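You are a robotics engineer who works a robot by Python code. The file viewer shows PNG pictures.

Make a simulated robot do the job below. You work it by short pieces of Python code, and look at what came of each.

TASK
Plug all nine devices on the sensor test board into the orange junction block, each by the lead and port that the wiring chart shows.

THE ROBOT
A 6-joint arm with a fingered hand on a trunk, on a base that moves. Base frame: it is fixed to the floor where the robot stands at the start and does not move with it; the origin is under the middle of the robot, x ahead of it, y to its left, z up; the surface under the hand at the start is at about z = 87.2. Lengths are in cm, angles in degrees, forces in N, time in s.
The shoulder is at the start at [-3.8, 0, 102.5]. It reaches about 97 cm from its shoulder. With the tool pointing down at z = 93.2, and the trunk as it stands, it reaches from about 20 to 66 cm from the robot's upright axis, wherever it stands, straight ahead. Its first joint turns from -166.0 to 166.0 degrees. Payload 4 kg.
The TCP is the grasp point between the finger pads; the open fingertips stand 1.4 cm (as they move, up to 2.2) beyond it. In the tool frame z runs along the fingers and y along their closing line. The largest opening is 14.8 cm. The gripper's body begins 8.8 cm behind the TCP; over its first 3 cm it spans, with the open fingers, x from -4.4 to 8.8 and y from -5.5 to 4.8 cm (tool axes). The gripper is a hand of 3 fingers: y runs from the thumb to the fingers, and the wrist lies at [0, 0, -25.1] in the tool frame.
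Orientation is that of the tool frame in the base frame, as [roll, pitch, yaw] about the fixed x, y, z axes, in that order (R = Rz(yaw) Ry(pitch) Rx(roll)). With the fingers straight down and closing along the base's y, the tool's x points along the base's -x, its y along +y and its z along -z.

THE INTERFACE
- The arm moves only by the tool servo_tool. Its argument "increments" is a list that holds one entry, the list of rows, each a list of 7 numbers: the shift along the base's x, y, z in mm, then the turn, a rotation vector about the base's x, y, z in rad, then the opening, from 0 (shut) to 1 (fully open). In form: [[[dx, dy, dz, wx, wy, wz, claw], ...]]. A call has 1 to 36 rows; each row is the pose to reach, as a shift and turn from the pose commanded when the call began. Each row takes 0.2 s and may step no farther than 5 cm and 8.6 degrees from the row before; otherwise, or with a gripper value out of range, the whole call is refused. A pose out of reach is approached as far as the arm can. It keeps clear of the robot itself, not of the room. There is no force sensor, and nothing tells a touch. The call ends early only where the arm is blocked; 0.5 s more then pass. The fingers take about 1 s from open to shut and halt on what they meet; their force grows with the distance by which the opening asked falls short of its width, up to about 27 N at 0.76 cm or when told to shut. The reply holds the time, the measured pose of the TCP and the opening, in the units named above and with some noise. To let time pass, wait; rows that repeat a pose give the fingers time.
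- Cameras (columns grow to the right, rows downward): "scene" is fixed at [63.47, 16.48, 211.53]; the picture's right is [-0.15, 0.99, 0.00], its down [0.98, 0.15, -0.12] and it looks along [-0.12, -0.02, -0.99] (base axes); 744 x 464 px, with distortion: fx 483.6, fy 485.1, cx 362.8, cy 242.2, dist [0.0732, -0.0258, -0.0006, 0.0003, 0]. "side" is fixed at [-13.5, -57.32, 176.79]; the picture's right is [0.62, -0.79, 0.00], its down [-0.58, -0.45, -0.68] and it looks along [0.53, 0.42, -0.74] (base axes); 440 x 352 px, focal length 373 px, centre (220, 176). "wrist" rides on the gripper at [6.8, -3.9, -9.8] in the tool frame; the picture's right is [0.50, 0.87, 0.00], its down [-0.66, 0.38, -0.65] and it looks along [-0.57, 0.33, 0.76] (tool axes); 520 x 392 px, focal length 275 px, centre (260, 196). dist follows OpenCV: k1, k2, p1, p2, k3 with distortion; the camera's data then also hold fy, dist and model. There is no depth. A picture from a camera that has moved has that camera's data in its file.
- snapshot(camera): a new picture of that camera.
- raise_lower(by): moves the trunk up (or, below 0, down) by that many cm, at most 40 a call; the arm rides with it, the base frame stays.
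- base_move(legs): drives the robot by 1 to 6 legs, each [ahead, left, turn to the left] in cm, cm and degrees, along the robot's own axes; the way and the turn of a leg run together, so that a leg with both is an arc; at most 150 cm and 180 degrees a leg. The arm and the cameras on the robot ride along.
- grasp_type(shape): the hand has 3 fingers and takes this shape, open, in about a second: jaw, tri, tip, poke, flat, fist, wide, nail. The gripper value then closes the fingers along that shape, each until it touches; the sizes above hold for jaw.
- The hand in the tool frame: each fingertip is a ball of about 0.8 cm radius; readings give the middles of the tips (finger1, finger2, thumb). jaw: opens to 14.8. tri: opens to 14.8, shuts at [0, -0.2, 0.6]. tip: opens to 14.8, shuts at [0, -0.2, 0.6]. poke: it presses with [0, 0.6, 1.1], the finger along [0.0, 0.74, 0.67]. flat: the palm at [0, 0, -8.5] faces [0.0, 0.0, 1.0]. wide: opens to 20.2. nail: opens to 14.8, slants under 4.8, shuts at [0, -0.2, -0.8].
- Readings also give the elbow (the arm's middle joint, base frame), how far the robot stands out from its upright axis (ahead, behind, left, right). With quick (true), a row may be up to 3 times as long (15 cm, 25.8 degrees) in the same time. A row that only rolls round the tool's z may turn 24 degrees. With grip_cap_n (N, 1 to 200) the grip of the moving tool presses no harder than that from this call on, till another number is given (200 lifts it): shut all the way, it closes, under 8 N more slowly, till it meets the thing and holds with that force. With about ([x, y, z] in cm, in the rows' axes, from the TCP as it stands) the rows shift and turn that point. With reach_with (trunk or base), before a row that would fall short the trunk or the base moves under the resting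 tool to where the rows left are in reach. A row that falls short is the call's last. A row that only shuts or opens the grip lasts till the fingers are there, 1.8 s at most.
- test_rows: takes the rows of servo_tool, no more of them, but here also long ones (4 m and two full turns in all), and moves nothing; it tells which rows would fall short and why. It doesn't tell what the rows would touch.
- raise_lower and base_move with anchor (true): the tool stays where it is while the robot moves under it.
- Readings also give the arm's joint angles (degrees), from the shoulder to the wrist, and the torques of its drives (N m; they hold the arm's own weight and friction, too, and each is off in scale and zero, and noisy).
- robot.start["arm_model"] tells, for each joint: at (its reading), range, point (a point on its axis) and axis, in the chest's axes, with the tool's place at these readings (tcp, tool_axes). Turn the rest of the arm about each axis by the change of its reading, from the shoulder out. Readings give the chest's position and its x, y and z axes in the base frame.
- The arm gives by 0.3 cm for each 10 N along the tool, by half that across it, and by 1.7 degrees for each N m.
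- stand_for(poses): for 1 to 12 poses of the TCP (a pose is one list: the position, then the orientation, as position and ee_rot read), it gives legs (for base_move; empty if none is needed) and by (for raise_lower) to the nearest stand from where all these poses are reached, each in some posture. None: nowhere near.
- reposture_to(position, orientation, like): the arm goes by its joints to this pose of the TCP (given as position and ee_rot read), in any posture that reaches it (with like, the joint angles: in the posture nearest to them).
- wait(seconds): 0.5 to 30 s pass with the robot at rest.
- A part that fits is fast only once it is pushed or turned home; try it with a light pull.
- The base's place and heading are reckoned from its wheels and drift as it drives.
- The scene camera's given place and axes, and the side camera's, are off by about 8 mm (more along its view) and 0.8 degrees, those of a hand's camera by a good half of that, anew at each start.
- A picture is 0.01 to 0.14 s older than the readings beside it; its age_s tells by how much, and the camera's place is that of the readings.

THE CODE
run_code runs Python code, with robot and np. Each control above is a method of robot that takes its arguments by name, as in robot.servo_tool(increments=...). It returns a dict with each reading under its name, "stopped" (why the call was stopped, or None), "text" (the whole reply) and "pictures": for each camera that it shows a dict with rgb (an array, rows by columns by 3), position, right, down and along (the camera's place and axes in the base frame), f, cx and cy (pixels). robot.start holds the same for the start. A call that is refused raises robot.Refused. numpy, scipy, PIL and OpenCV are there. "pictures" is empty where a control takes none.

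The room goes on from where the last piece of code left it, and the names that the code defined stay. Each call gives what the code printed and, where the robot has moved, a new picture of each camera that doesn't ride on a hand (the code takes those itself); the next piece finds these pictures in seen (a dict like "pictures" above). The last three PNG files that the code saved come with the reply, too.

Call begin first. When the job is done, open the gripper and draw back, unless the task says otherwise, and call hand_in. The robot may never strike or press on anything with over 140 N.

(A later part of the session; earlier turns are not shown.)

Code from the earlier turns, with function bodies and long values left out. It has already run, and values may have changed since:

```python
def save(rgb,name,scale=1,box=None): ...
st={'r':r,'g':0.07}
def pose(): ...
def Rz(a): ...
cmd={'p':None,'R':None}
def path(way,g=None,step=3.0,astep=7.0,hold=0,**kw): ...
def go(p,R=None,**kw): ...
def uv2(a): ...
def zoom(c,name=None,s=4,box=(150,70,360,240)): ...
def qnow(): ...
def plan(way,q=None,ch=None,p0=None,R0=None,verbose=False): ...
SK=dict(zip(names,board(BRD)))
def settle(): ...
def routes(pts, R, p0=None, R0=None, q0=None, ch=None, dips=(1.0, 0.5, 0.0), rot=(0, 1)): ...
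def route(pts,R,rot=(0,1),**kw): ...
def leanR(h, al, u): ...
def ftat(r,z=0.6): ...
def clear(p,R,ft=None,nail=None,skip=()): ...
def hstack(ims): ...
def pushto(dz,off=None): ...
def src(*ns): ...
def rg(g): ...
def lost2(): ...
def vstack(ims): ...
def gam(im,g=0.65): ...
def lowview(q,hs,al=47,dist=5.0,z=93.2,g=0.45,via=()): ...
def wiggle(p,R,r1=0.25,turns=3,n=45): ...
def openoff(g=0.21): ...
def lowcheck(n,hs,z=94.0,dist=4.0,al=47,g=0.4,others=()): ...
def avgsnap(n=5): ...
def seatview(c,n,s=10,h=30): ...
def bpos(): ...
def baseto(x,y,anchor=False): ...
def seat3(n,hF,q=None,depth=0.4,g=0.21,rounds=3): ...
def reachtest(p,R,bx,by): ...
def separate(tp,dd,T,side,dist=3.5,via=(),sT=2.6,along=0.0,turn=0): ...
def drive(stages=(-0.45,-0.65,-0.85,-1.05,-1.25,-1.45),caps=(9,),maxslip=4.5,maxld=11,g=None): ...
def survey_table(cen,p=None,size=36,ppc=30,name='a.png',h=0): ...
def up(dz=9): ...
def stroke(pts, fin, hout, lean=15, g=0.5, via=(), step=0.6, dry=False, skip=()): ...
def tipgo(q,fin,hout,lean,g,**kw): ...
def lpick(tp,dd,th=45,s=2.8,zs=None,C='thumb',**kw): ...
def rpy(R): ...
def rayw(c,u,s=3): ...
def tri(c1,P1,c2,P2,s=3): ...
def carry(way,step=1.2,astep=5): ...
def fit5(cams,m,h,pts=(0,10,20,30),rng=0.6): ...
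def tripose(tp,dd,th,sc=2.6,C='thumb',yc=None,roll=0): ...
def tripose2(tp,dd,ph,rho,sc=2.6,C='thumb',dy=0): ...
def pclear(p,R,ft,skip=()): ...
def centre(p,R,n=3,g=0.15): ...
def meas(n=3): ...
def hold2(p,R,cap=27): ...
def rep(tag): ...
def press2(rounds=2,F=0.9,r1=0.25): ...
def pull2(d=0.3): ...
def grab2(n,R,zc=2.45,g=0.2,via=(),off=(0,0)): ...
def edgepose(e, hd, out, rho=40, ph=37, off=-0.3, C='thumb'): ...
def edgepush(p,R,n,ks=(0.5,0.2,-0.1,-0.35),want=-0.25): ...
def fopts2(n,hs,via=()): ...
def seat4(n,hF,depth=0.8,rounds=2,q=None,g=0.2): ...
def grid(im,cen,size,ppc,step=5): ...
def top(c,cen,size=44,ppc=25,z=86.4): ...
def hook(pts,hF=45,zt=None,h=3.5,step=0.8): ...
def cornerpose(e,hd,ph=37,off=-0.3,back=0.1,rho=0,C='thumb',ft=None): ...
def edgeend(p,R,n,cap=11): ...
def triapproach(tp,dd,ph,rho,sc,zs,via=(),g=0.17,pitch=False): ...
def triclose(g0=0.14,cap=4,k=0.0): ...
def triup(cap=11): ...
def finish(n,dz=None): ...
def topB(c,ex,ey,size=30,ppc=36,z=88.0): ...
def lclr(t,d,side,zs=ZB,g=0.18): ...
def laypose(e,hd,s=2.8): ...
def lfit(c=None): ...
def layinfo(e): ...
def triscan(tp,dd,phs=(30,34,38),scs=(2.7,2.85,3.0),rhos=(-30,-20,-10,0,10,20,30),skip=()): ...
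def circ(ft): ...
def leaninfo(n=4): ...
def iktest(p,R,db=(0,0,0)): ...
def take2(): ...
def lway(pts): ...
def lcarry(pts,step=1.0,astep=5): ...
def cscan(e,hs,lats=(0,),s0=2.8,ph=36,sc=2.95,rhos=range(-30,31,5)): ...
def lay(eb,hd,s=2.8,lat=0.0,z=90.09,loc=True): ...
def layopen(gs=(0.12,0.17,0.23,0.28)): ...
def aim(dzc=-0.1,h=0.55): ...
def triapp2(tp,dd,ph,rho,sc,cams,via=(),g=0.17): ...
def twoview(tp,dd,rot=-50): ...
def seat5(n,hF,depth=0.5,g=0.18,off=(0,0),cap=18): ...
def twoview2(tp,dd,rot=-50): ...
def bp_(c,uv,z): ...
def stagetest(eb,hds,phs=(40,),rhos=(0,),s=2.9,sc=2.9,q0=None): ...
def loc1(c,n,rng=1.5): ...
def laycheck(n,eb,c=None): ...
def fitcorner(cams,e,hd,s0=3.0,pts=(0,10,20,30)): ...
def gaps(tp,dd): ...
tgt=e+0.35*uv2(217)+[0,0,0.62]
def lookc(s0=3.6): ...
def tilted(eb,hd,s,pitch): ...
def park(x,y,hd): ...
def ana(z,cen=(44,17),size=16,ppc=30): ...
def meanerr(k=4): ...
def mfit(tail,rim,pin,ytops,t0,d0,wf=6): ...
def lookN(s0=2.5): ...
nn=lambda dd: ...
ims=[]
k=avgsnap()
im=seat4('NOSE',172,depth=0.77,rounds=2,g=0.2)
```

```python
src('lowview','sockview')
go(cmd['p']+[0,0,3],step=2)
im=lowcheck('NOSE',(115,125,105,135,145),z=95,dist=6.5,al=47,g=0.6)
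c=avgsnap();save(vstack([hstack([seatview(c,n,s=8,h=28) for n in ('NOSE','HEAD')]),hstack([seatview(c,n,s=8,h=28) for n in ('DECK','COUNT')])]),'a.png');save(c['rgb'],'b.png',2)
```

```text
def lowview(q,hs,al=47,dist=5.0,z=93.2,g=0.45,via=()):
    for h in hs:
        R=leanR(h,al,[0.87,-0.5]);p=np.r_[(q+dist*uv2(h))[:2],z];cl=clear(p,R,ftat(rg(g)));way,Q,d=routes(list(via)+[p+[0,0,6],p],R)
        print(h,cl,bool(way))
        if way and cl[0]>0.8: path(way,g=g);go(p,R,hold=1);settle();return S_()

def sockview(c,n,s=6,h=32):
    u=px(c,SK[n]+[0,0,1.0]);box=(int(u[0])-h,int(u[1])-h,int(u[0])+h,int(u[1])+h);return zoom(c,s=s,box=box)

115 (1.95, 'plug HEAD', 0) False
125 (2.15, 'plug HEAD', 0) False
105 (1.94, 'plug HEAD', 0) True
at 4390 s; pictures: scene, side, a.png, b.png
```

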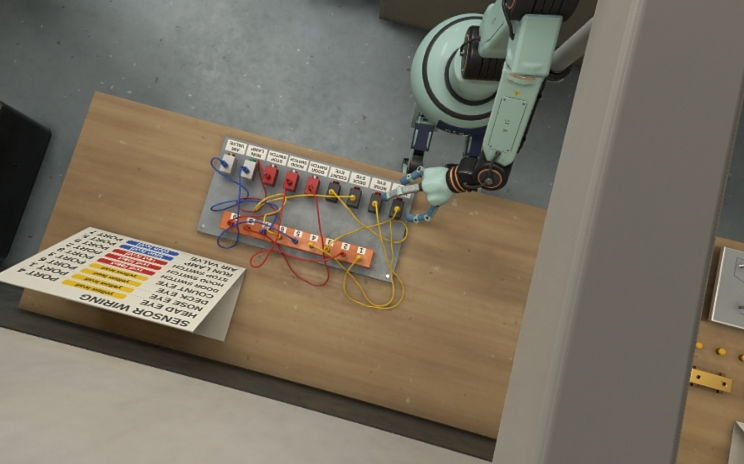

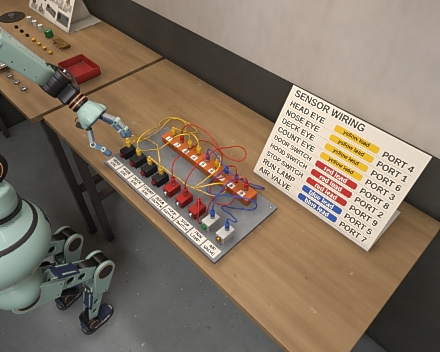

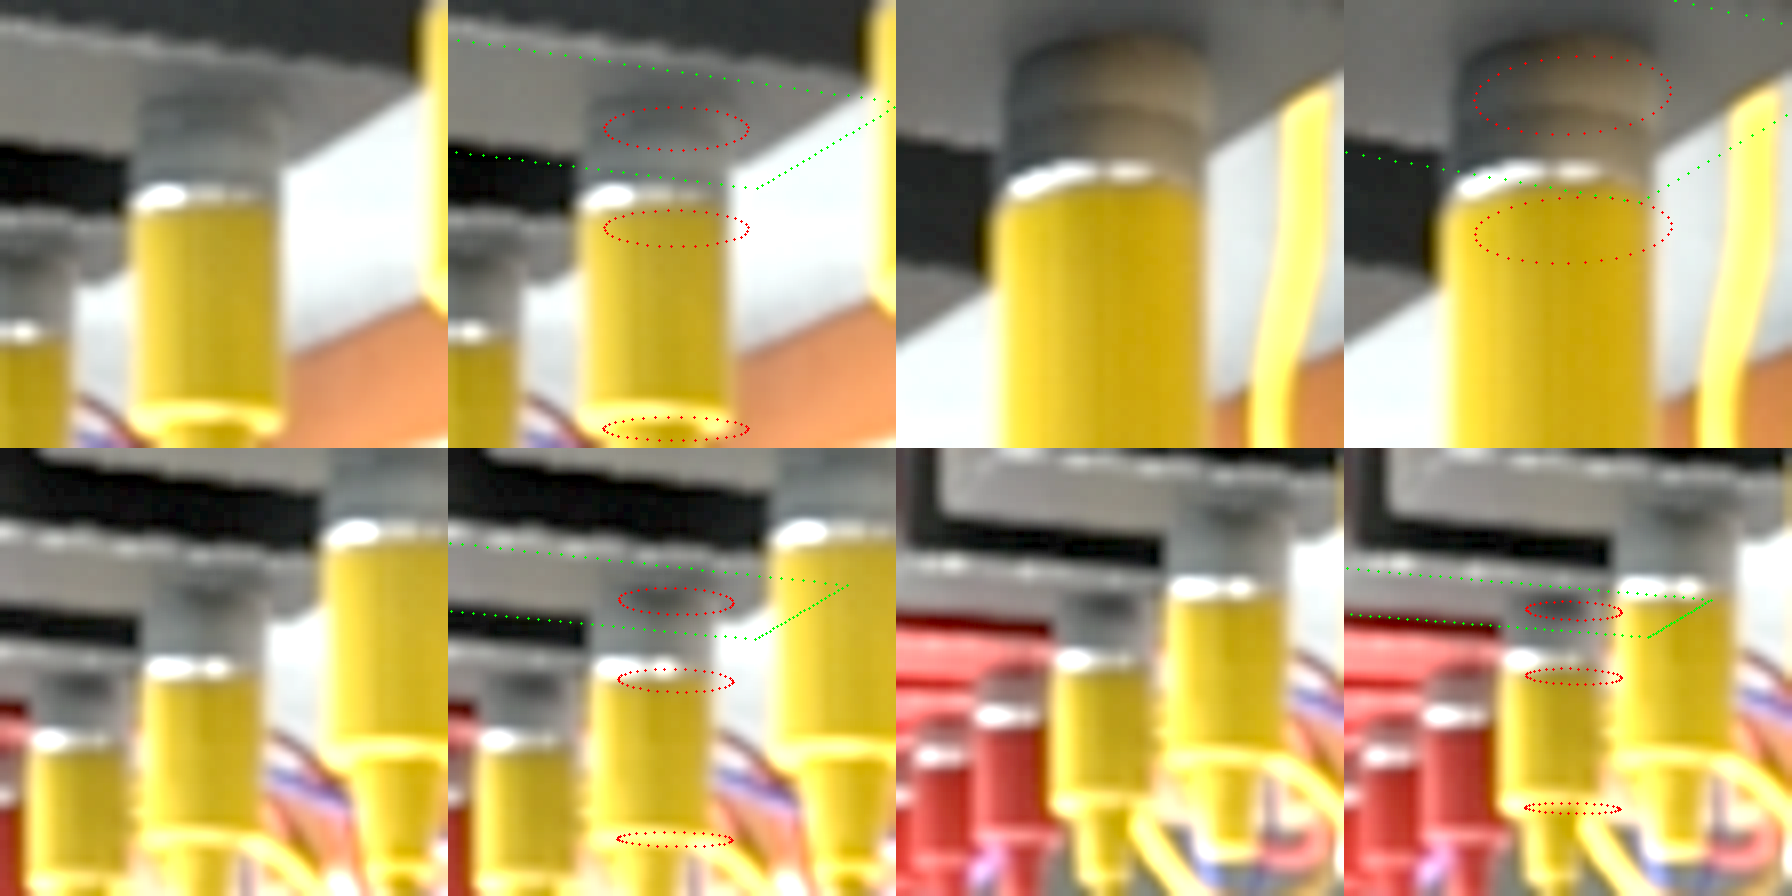

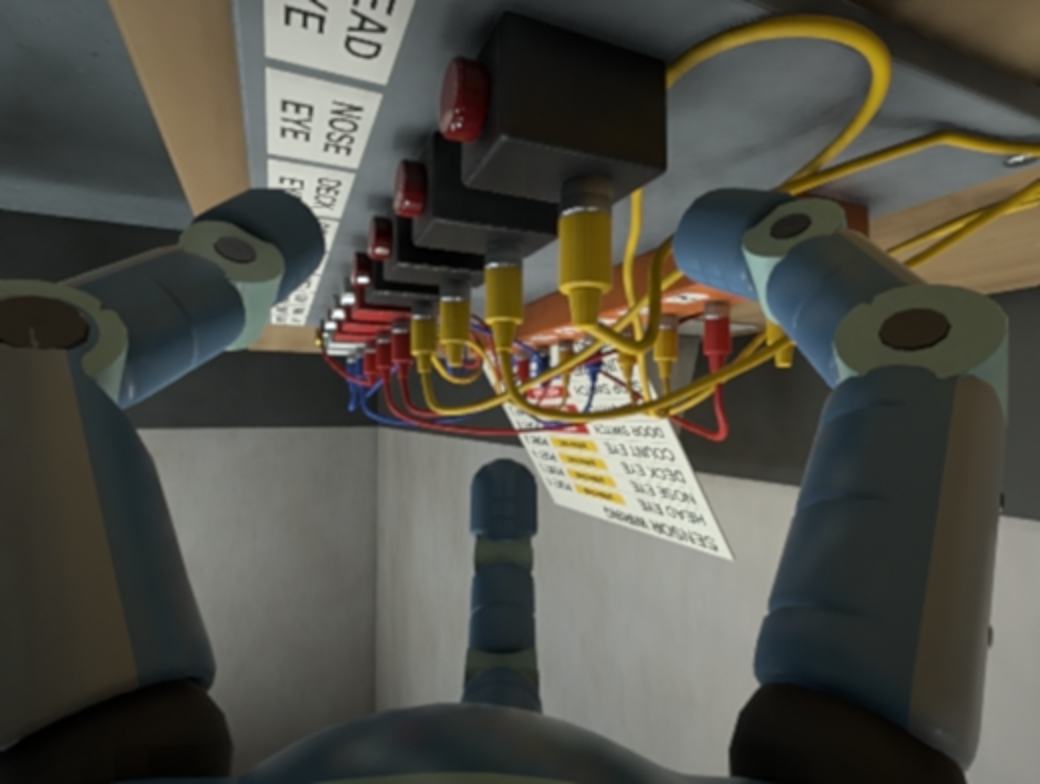

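```python
go(cmd['p']+[0,0,6],step=1.5)
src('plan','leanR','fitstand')
for n in ('DECK','COUNT','DOOR','HOOD','STOP','RUN','AIR'):
    out=[]
    for h in (120,135,150,165,180,195,210,225):
        R=leanR(h,47,[0.87,-0.5]);p=np.r_[(SK[n]+5.5*uv2(h))[:2],94.5];cl=clear(p,R,ftat(rg(0.4)));way,Q,d=routes([np.array([33,18,103]),p+[0,0,6],p],R)
        out.append((h,cl[0],bool(way)))
    print(n,[o[:2] for o in out if o[2]])
```

```text
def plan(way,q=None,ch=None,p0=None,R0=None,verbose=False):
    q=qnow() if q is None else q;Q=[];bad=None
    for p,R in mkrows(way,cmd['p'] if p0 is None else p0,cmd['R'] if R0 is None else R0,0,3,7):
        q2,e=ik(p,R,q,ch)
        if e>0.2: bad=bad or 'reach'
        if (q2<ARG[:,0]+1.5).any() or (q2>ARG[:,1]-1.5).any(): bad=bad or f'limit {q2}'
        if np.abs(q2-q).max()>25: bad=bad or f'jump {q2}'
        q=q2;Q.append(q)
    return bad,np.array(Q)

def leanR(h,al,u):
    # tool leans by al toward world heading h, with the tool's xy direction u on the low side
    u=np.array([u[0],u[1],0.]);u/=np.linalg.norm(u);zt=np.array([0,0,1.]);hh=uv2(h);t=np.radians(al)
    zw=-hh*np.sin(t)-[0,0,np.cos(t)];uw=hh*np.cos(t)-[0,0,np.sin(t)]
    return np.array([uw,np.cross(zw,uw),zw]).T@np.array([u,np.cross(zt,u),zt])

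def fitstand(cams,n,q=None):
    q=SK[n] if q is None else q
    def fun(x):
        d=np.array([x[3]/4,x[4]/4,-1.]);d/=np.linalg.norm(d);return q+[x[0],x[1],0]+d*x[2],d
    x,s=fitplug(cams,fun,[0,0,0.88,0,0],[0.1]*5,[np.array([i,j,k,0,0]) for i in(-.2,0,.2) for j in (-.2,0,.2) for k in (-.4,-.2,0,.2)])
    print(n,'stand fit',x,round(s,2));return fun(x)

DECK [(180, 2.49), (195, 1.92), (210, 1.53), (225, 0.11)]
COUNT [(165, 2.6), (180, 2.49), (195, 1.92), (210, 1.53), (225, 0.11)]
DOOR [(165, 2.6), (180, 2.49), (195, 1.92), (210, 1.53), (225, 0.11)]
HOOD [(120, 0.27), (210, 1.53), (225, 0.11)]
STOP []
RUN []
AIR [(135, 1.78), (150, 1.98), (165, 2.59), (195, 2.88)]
at 4392 s; pictures: scene, side
```

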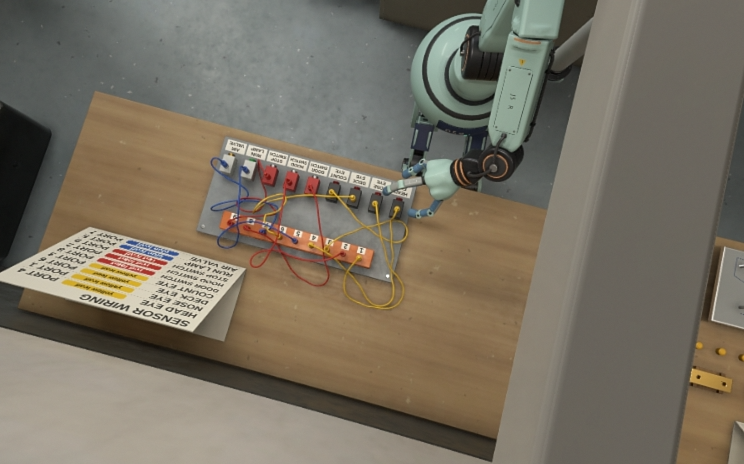

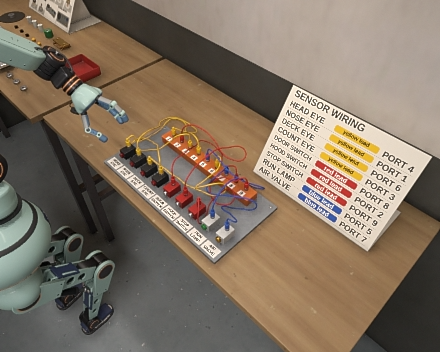

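```python
route([np.array([37,16,104.]),np.array([36,6,104.])],leanR(195,15,[0.87,-0.5]),g=0.4)
q=0.5*(SK['DECK']+SK['COUNT'])
c=lowview(q,(195,),al=47,dist=5.5,z=94.3,g=0.45)
c=avgsnap();save(vstack([hstack([seatview(c,n,s=8,h=28) for n in ('NOSE','DOOR')]),hstack([seatview(c,n,s=8,h=28) for n in ('DECK','COUNT')])]),'a.png');save(c['rgb'],'b.png',2)
```

```text
195 (1.87, 'DOOR', 14) False
at 4396 s; pictures: scene, side, a.png, b.png
```

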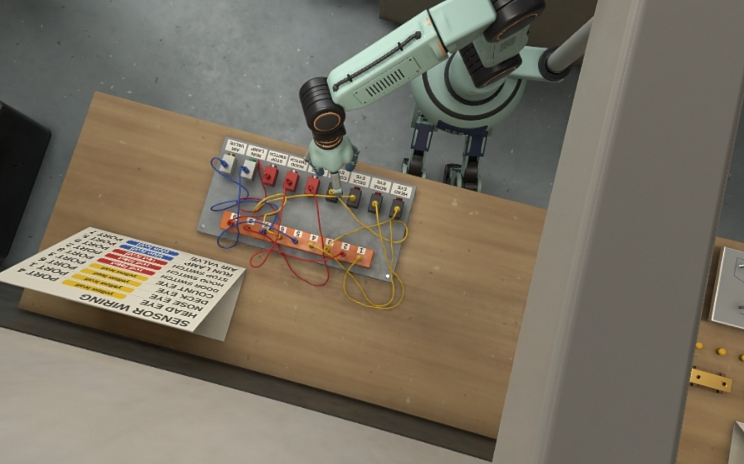

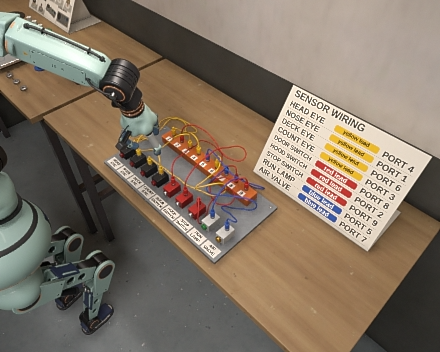

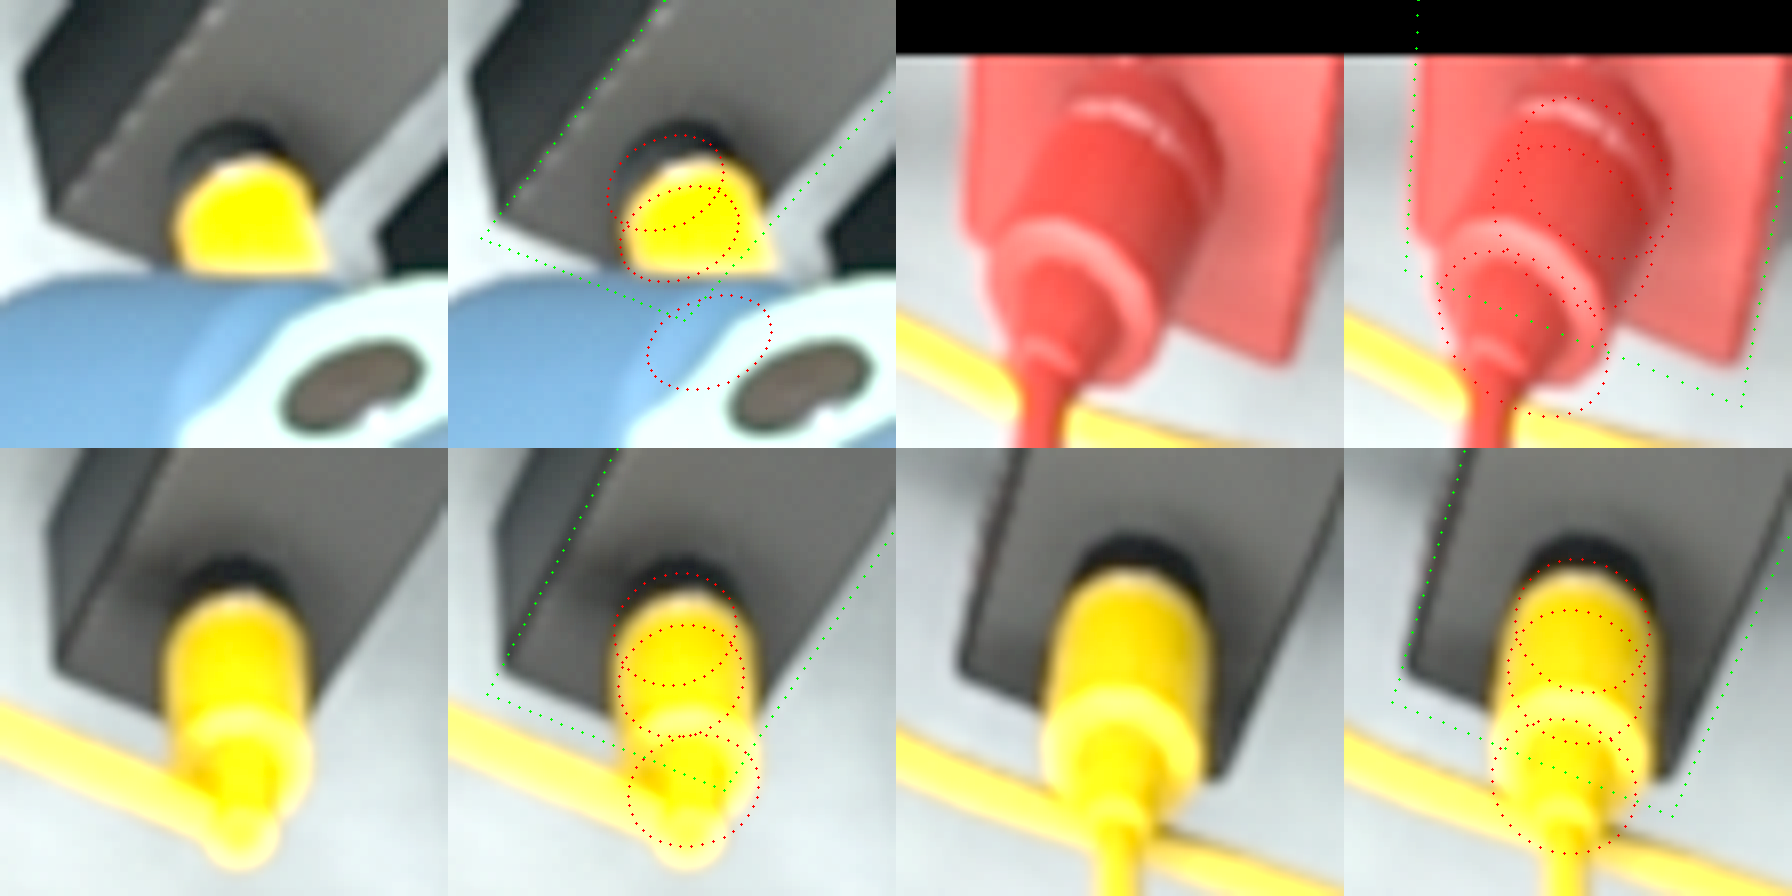

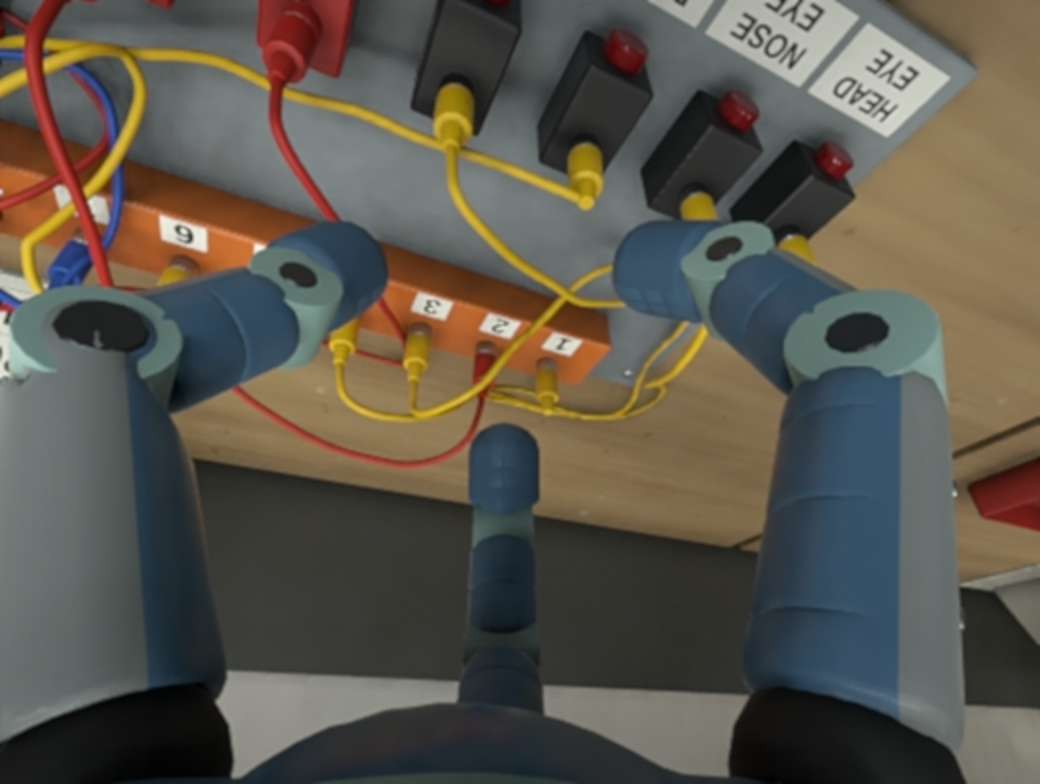

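```python
print(qnow())
for n in ('DECK','COUNT','DOOR','HOOD','STOP','RUN','AIR'):
    out=[]
    for h in (135,150,165,180,195,210,220):
        for al in (47,):
            R=leanR(h,al,[0.87,-0.5]);p=np.r_[(SK[n]+5.5*uv2(h))[:2],94.5];cl=clear(p,R,ftat(rg(0.4)));way,Q,d=routes([p+[0,0,7],p],R,rot=(0,0.6))
            if way: out.append((h,cl[0],Q[-1].round().tolist()))
    print(n,out)
```

```text
[  56.9    4.5  102.6   26.4   64.5 -143.2]
DECK [(210, 1.53, [71.0, 19.0, 117.0, 61.0, 72.0, 160.0]), (220, 0.5, [70.0, 24.0, 108.0, 55.0, 77.0, 159.0])]
COUNT [(210, 1.53, [74.0, 26.0, 106.0, 58.0, 76.0, 162.0]), (220, 0.5, [73.0, 30.0, 97.0, 52.0, 82.0, 161.0])]
DOOR [(220, 0.5, [75.0, 37.0, 85.0, 51.0, 87.0, 164.0])]
HOOD []
STOP []
RUN []
AIR [(135, 1.78, [75.0, 25.0, 108.0, 93.0, 29.0, -167.0]), (150, 1.98, [80.0, 30.0, 99.0, 81.0, 44.0, -169.0]), (165, 2.59, [83.0, 38.0, 87.0, 70.0, 58.0, -170.0])]
at 4396 s; pictures: none, as the robot has not moved
```

```python
q=SK['COUNT'];R=leanR(208,47,[0.87,-0.5]);p=np.r_[(q+5.5*uv2(208))[:2],94.5]
route([p+[0,0,7],p],R,rot=(0,0.6),g=0.45);settle()
c=avgsnap();save(vstack([hstack([seatview(c,n,s=8,h=28) for n in ('NOSE','DOOR')]),hstack([seatview(c,n,s=8,h=28) for n in ('DECK','COUNT')])]),'a.png');save(c['rgb'],'b.png',2)
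```

```text
at 4409 s; pictures: scene, side, a.png, b.png
```

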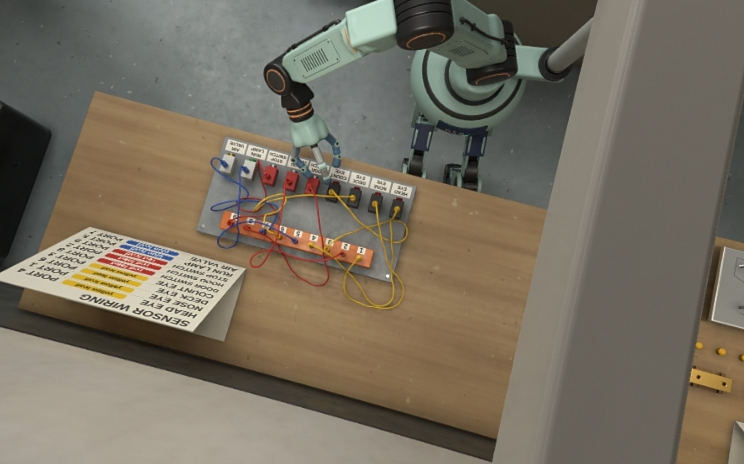

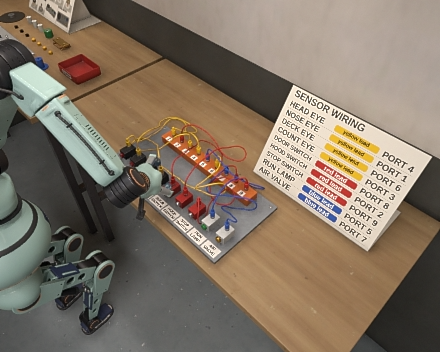

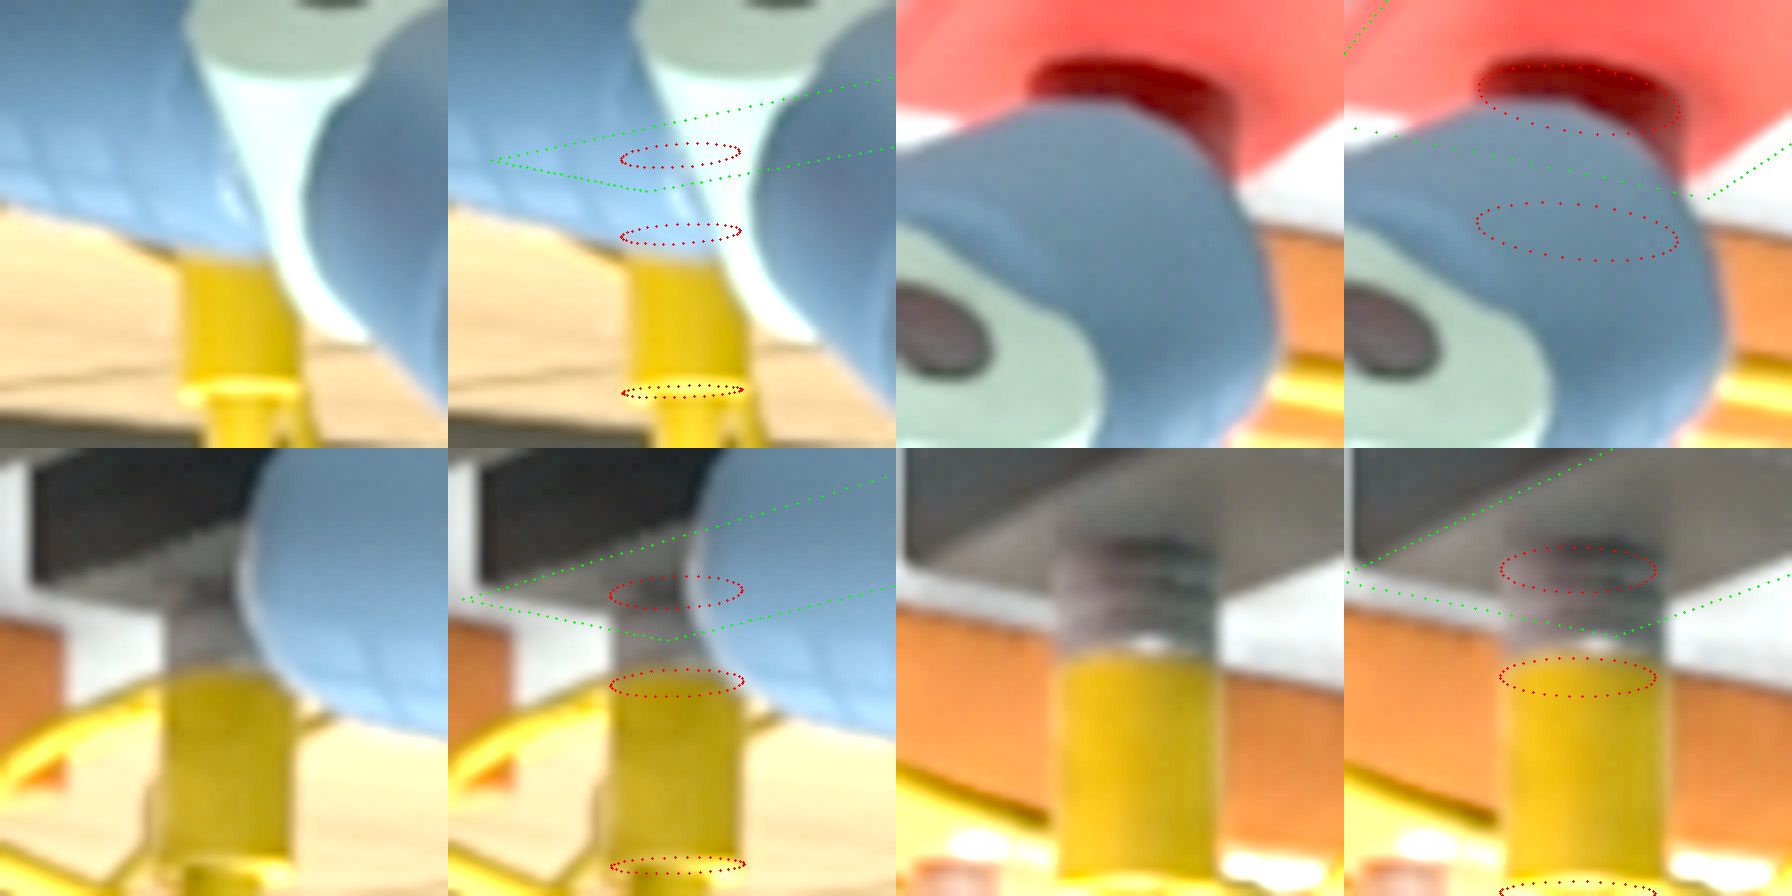

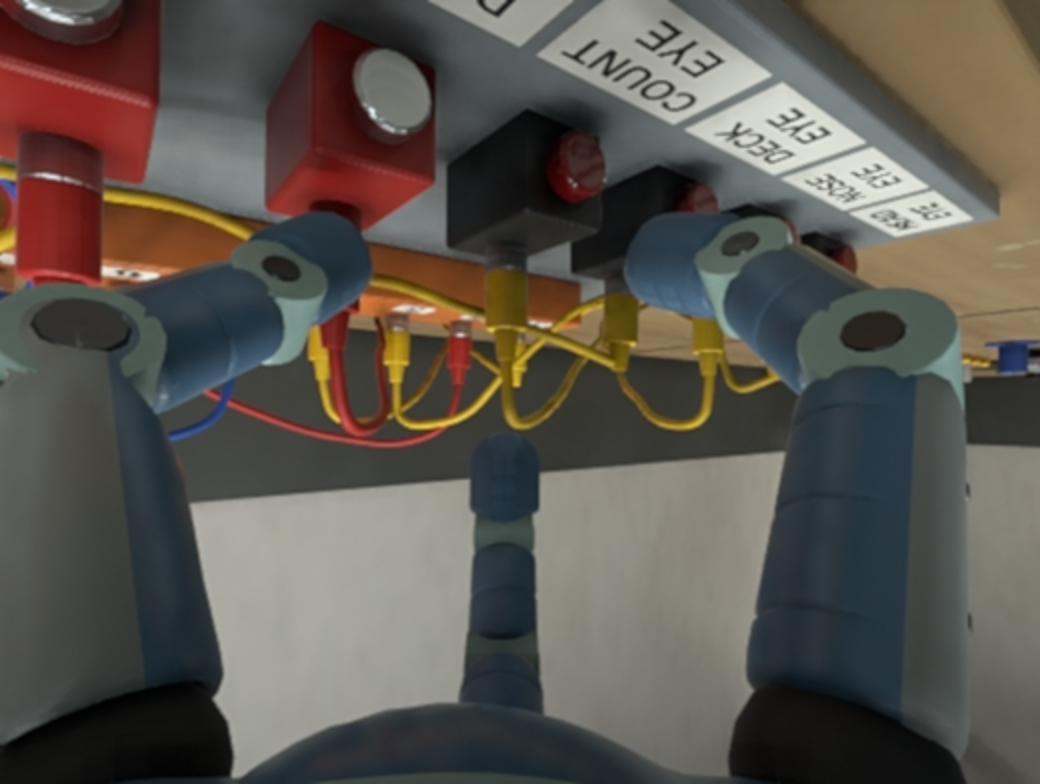

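```python
go(cmd['p']+[-1,0,4],step=1.5);go(cmd['p']+[0,0,5],step=2)
tgt=cmd['p']+[7,-1,0];print(plan([(tgt,cmd['R'])])[0]);go(tgt,step=2,hold=1);settle()
c=avgsnap();save(c['rgb'],'b.png',3);cP1=c
```

```text
limit [ 74.96  18.12 100.92  56.23  81.91 174.11]
OFF 5.381037873528904 0.4767235474640331 clock: 4412.3
position: [33.34, 1.69, 103.31]
ee_rot: [152.3, 39.7, 168.2]
grip_width: 6.71
shape: tip
fingertips: [[3.5, 2.0, 0.61], [-3.56, 2.09, 0.64], [-0.08, -4.07, 0.55]]
joint angles: [75.7, 17.7, 0.0, 102.3, 56.3, 81.7, 172.6]
joint torques: [0.5, -19.82, 0.96, -2.87, 0.83, 0.23, -0.05]
elbow: [12.48, 24.25, 135.73]
out of reach, approached as far as the arm can: row 2 (row 2: joint 6 at its end (1 is at the shoulder); short by 1.8 cm and 0.0 degrees)
joints allow a turn about the tool's z of: [0.0, -340.0]
trunk travel left (down, up): [-17.4, 14.3]
robot x, y, heading: [6.48, 38.84, -0.8]
stands out: [31.6, 31.3, 35.3, 51.3]
chest position: [-0.48, 38.81, 102.88]
chest axes: [[0.9821, -0.0143, -0.1879], [0.0146, 0.9999, 0.0001], [0.1879, -0.0028, 0.9822]]
Traceback (most recent call last):
  File "code650", line 2, in <module>
    tgt=cmd['p']+[7,-1,0];print(plan([(tgt,cmd['R'])])[0]);go(tgt,step=2,hold=1);settle()
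                                                           ~~^^^^^^^^^^^^^^^^^^^
  File "code5", line 45, in go
    def go(p,R=None,**kw): return path([(p,R)],**kw)
                                  ~~~~^^^^^^^^^^^^^^
  File "code5", line 43, in path
    print('OFF',e,ea,r['text']); sync(); raise RuntimeError('move fell short')
                                         ^^^^^^^^^^^^^^^^^^^^^^^^^^^^^^^^^^^^^
RuntimeError: move fell short
at 4412 s; pictures: scene, side
```

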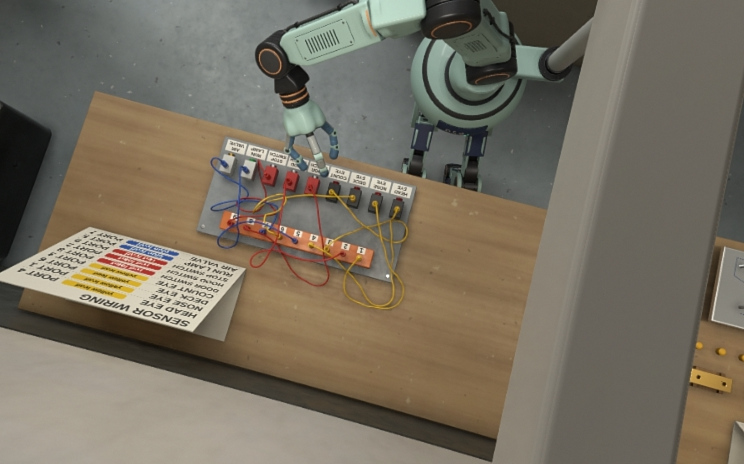

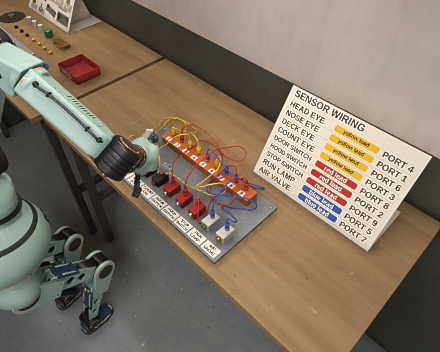

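```python
def tryway(way,**kw):
    bad,Q=plan(way);print(bad,Q[-1].round(),clear(*way[-1]))
    if bad: raise RuntimeError(bad)
    path(way,**kw)
R1=cmd['R']@Rz(-32)
tryway([(cmd['p'].copy(),R1),(np.array([41,4,104.]),R1)],step=2,hold=1,g=0.9);settle()
c=avgsnap();save(c['rgb'],'b.png',3);cP1=c;print(c['position'])
```

```text
None [ 66.  17. 100.  59.  76. 148.] (6.56, 'plug COUNT', 0)
[ 31.94  -4.94 105.72]
at 4415 s; pictures: scene, side, b.png
```

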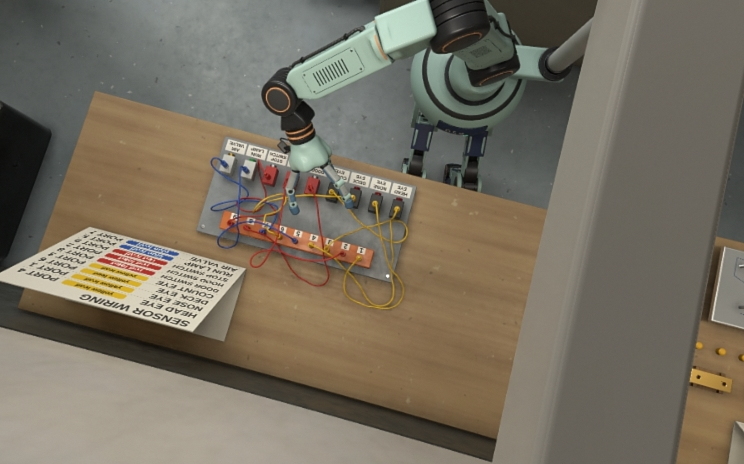

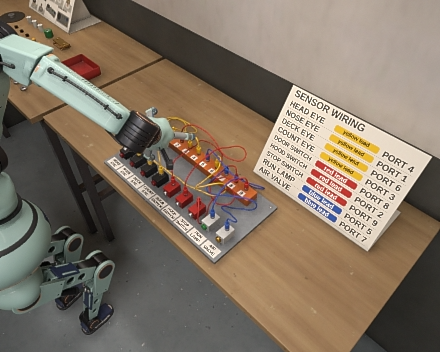

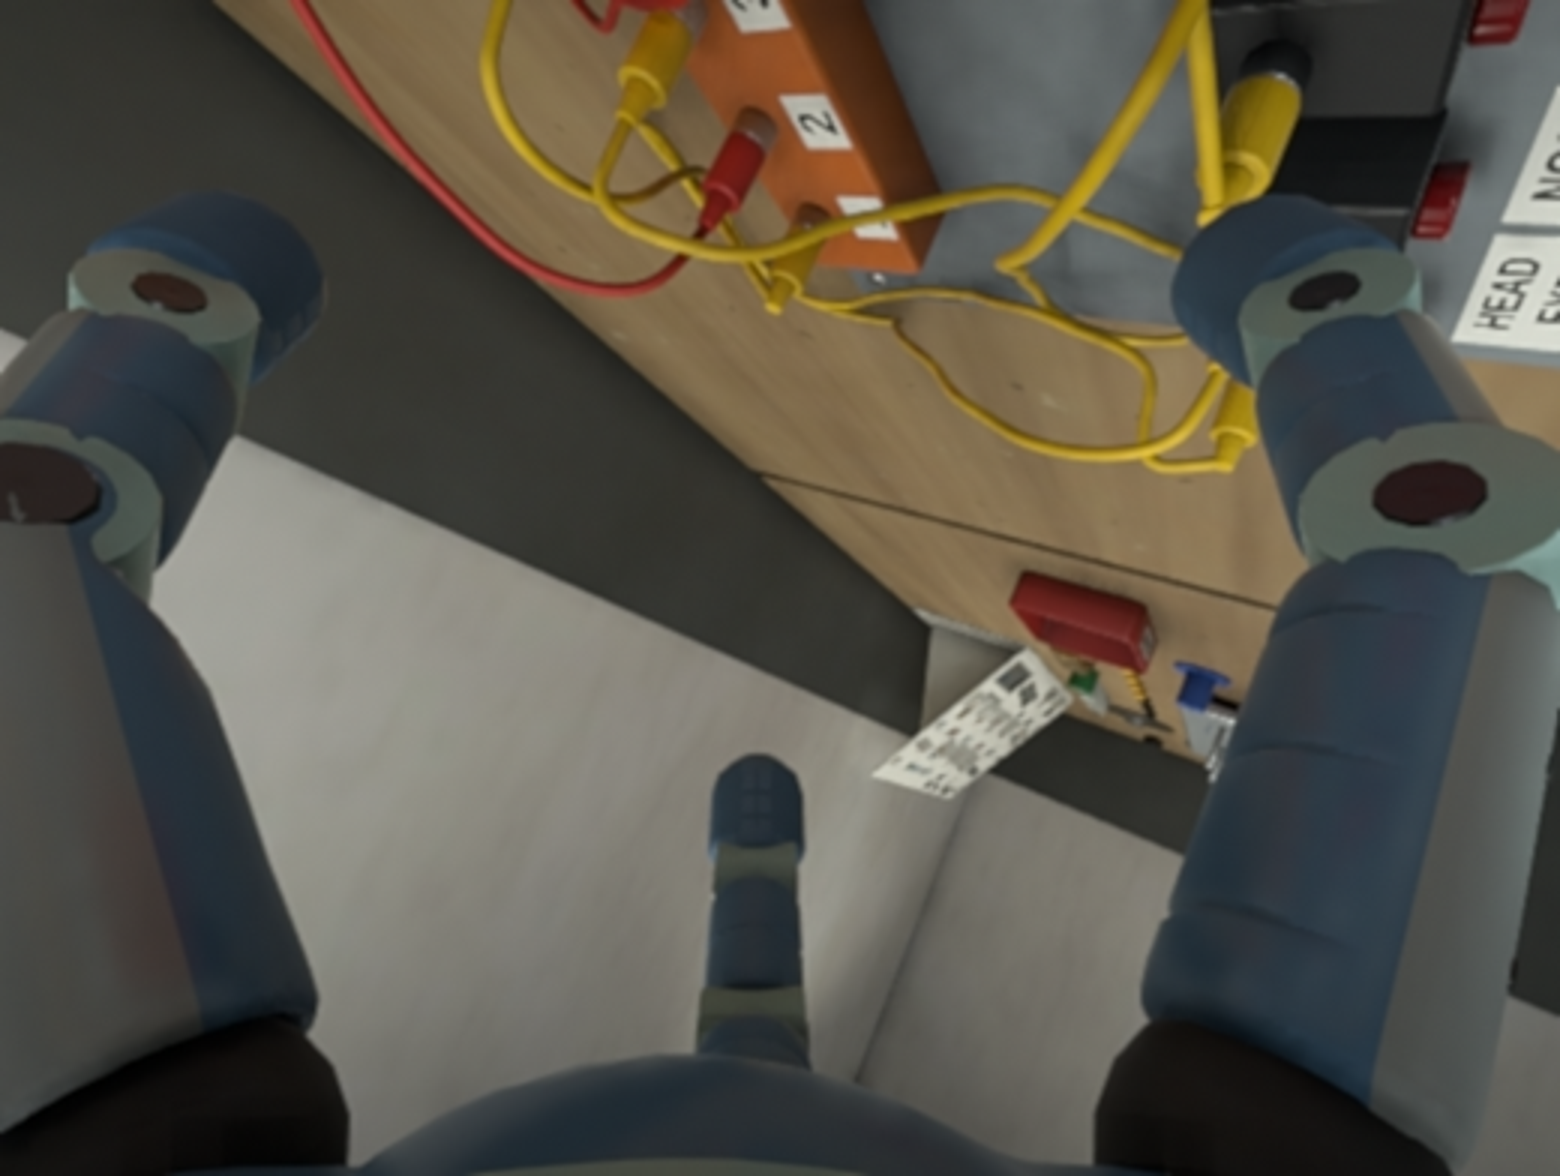

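```python
tryway([(np.array([38,10,106.]),cmd['R'])],step=2,hold=1)
baseto(5.5,20);settle();print(pose()[0],qnow(),bpos())
c=avgsnap();save(c['rgb'],'b.png',3);cP2=c
```

```text
None [ 67.   6. 112.  59.  77. 147.] (7.94, 'plug DECK', 0)
[5.1, 19.93, -1.1] [36.84, -8.97, 106.09] None
[ 36.84  -8.97 106.1 ] [ 67.3   6.4 111.3  59.3  77.1 146.6] [ 5.1 19.9 -1.1]
at 4419 s; pictures: scene, side, b.png
```

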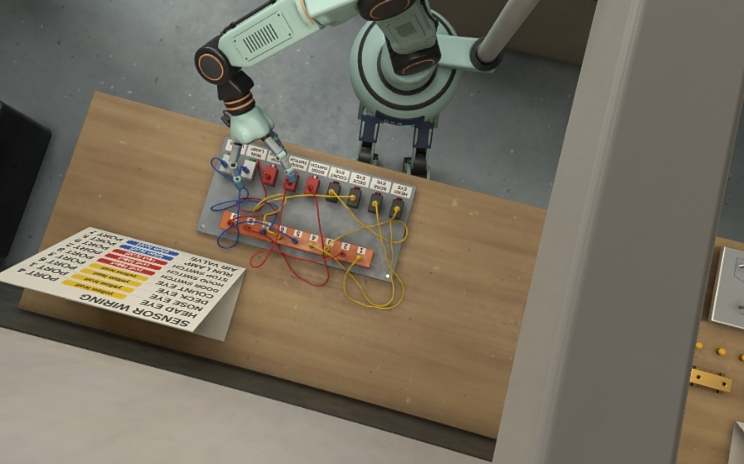

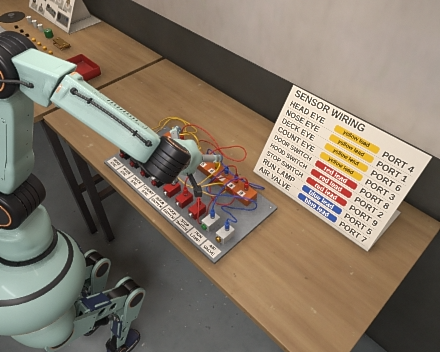

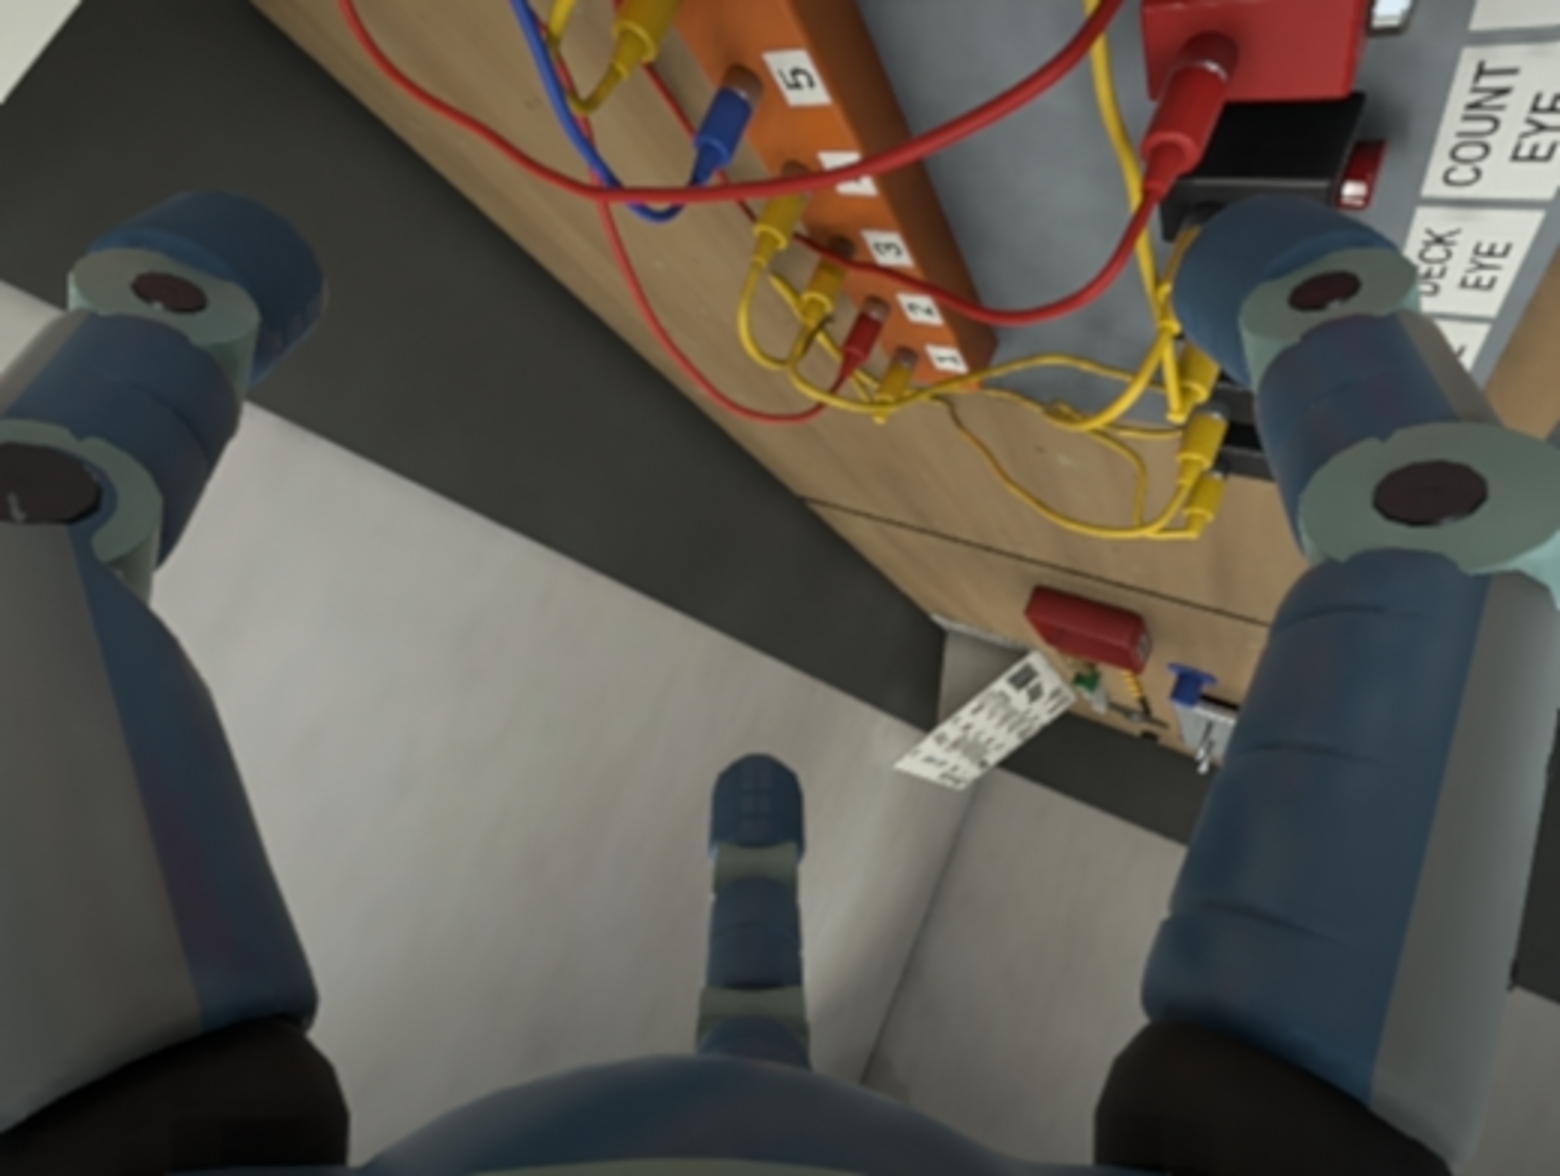

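```python
tryway([(np.array([33,-27,106.]),cmd['R']),(np.array([33,-27,102.5]),cmd['R'])],step=2,hold=1,g=0.7);settle()
c=avgsnap();save(c['rgb'],'b.png',3);cP3=c;print(c['position'])
```

```text
None [ 77.  32.  80.  55.  87. 146.] (5.35, 'plug AIR', 0)
[ 23.85 -36.14 104.39]
at 4423 s; pictures: scene, side, b.png
```

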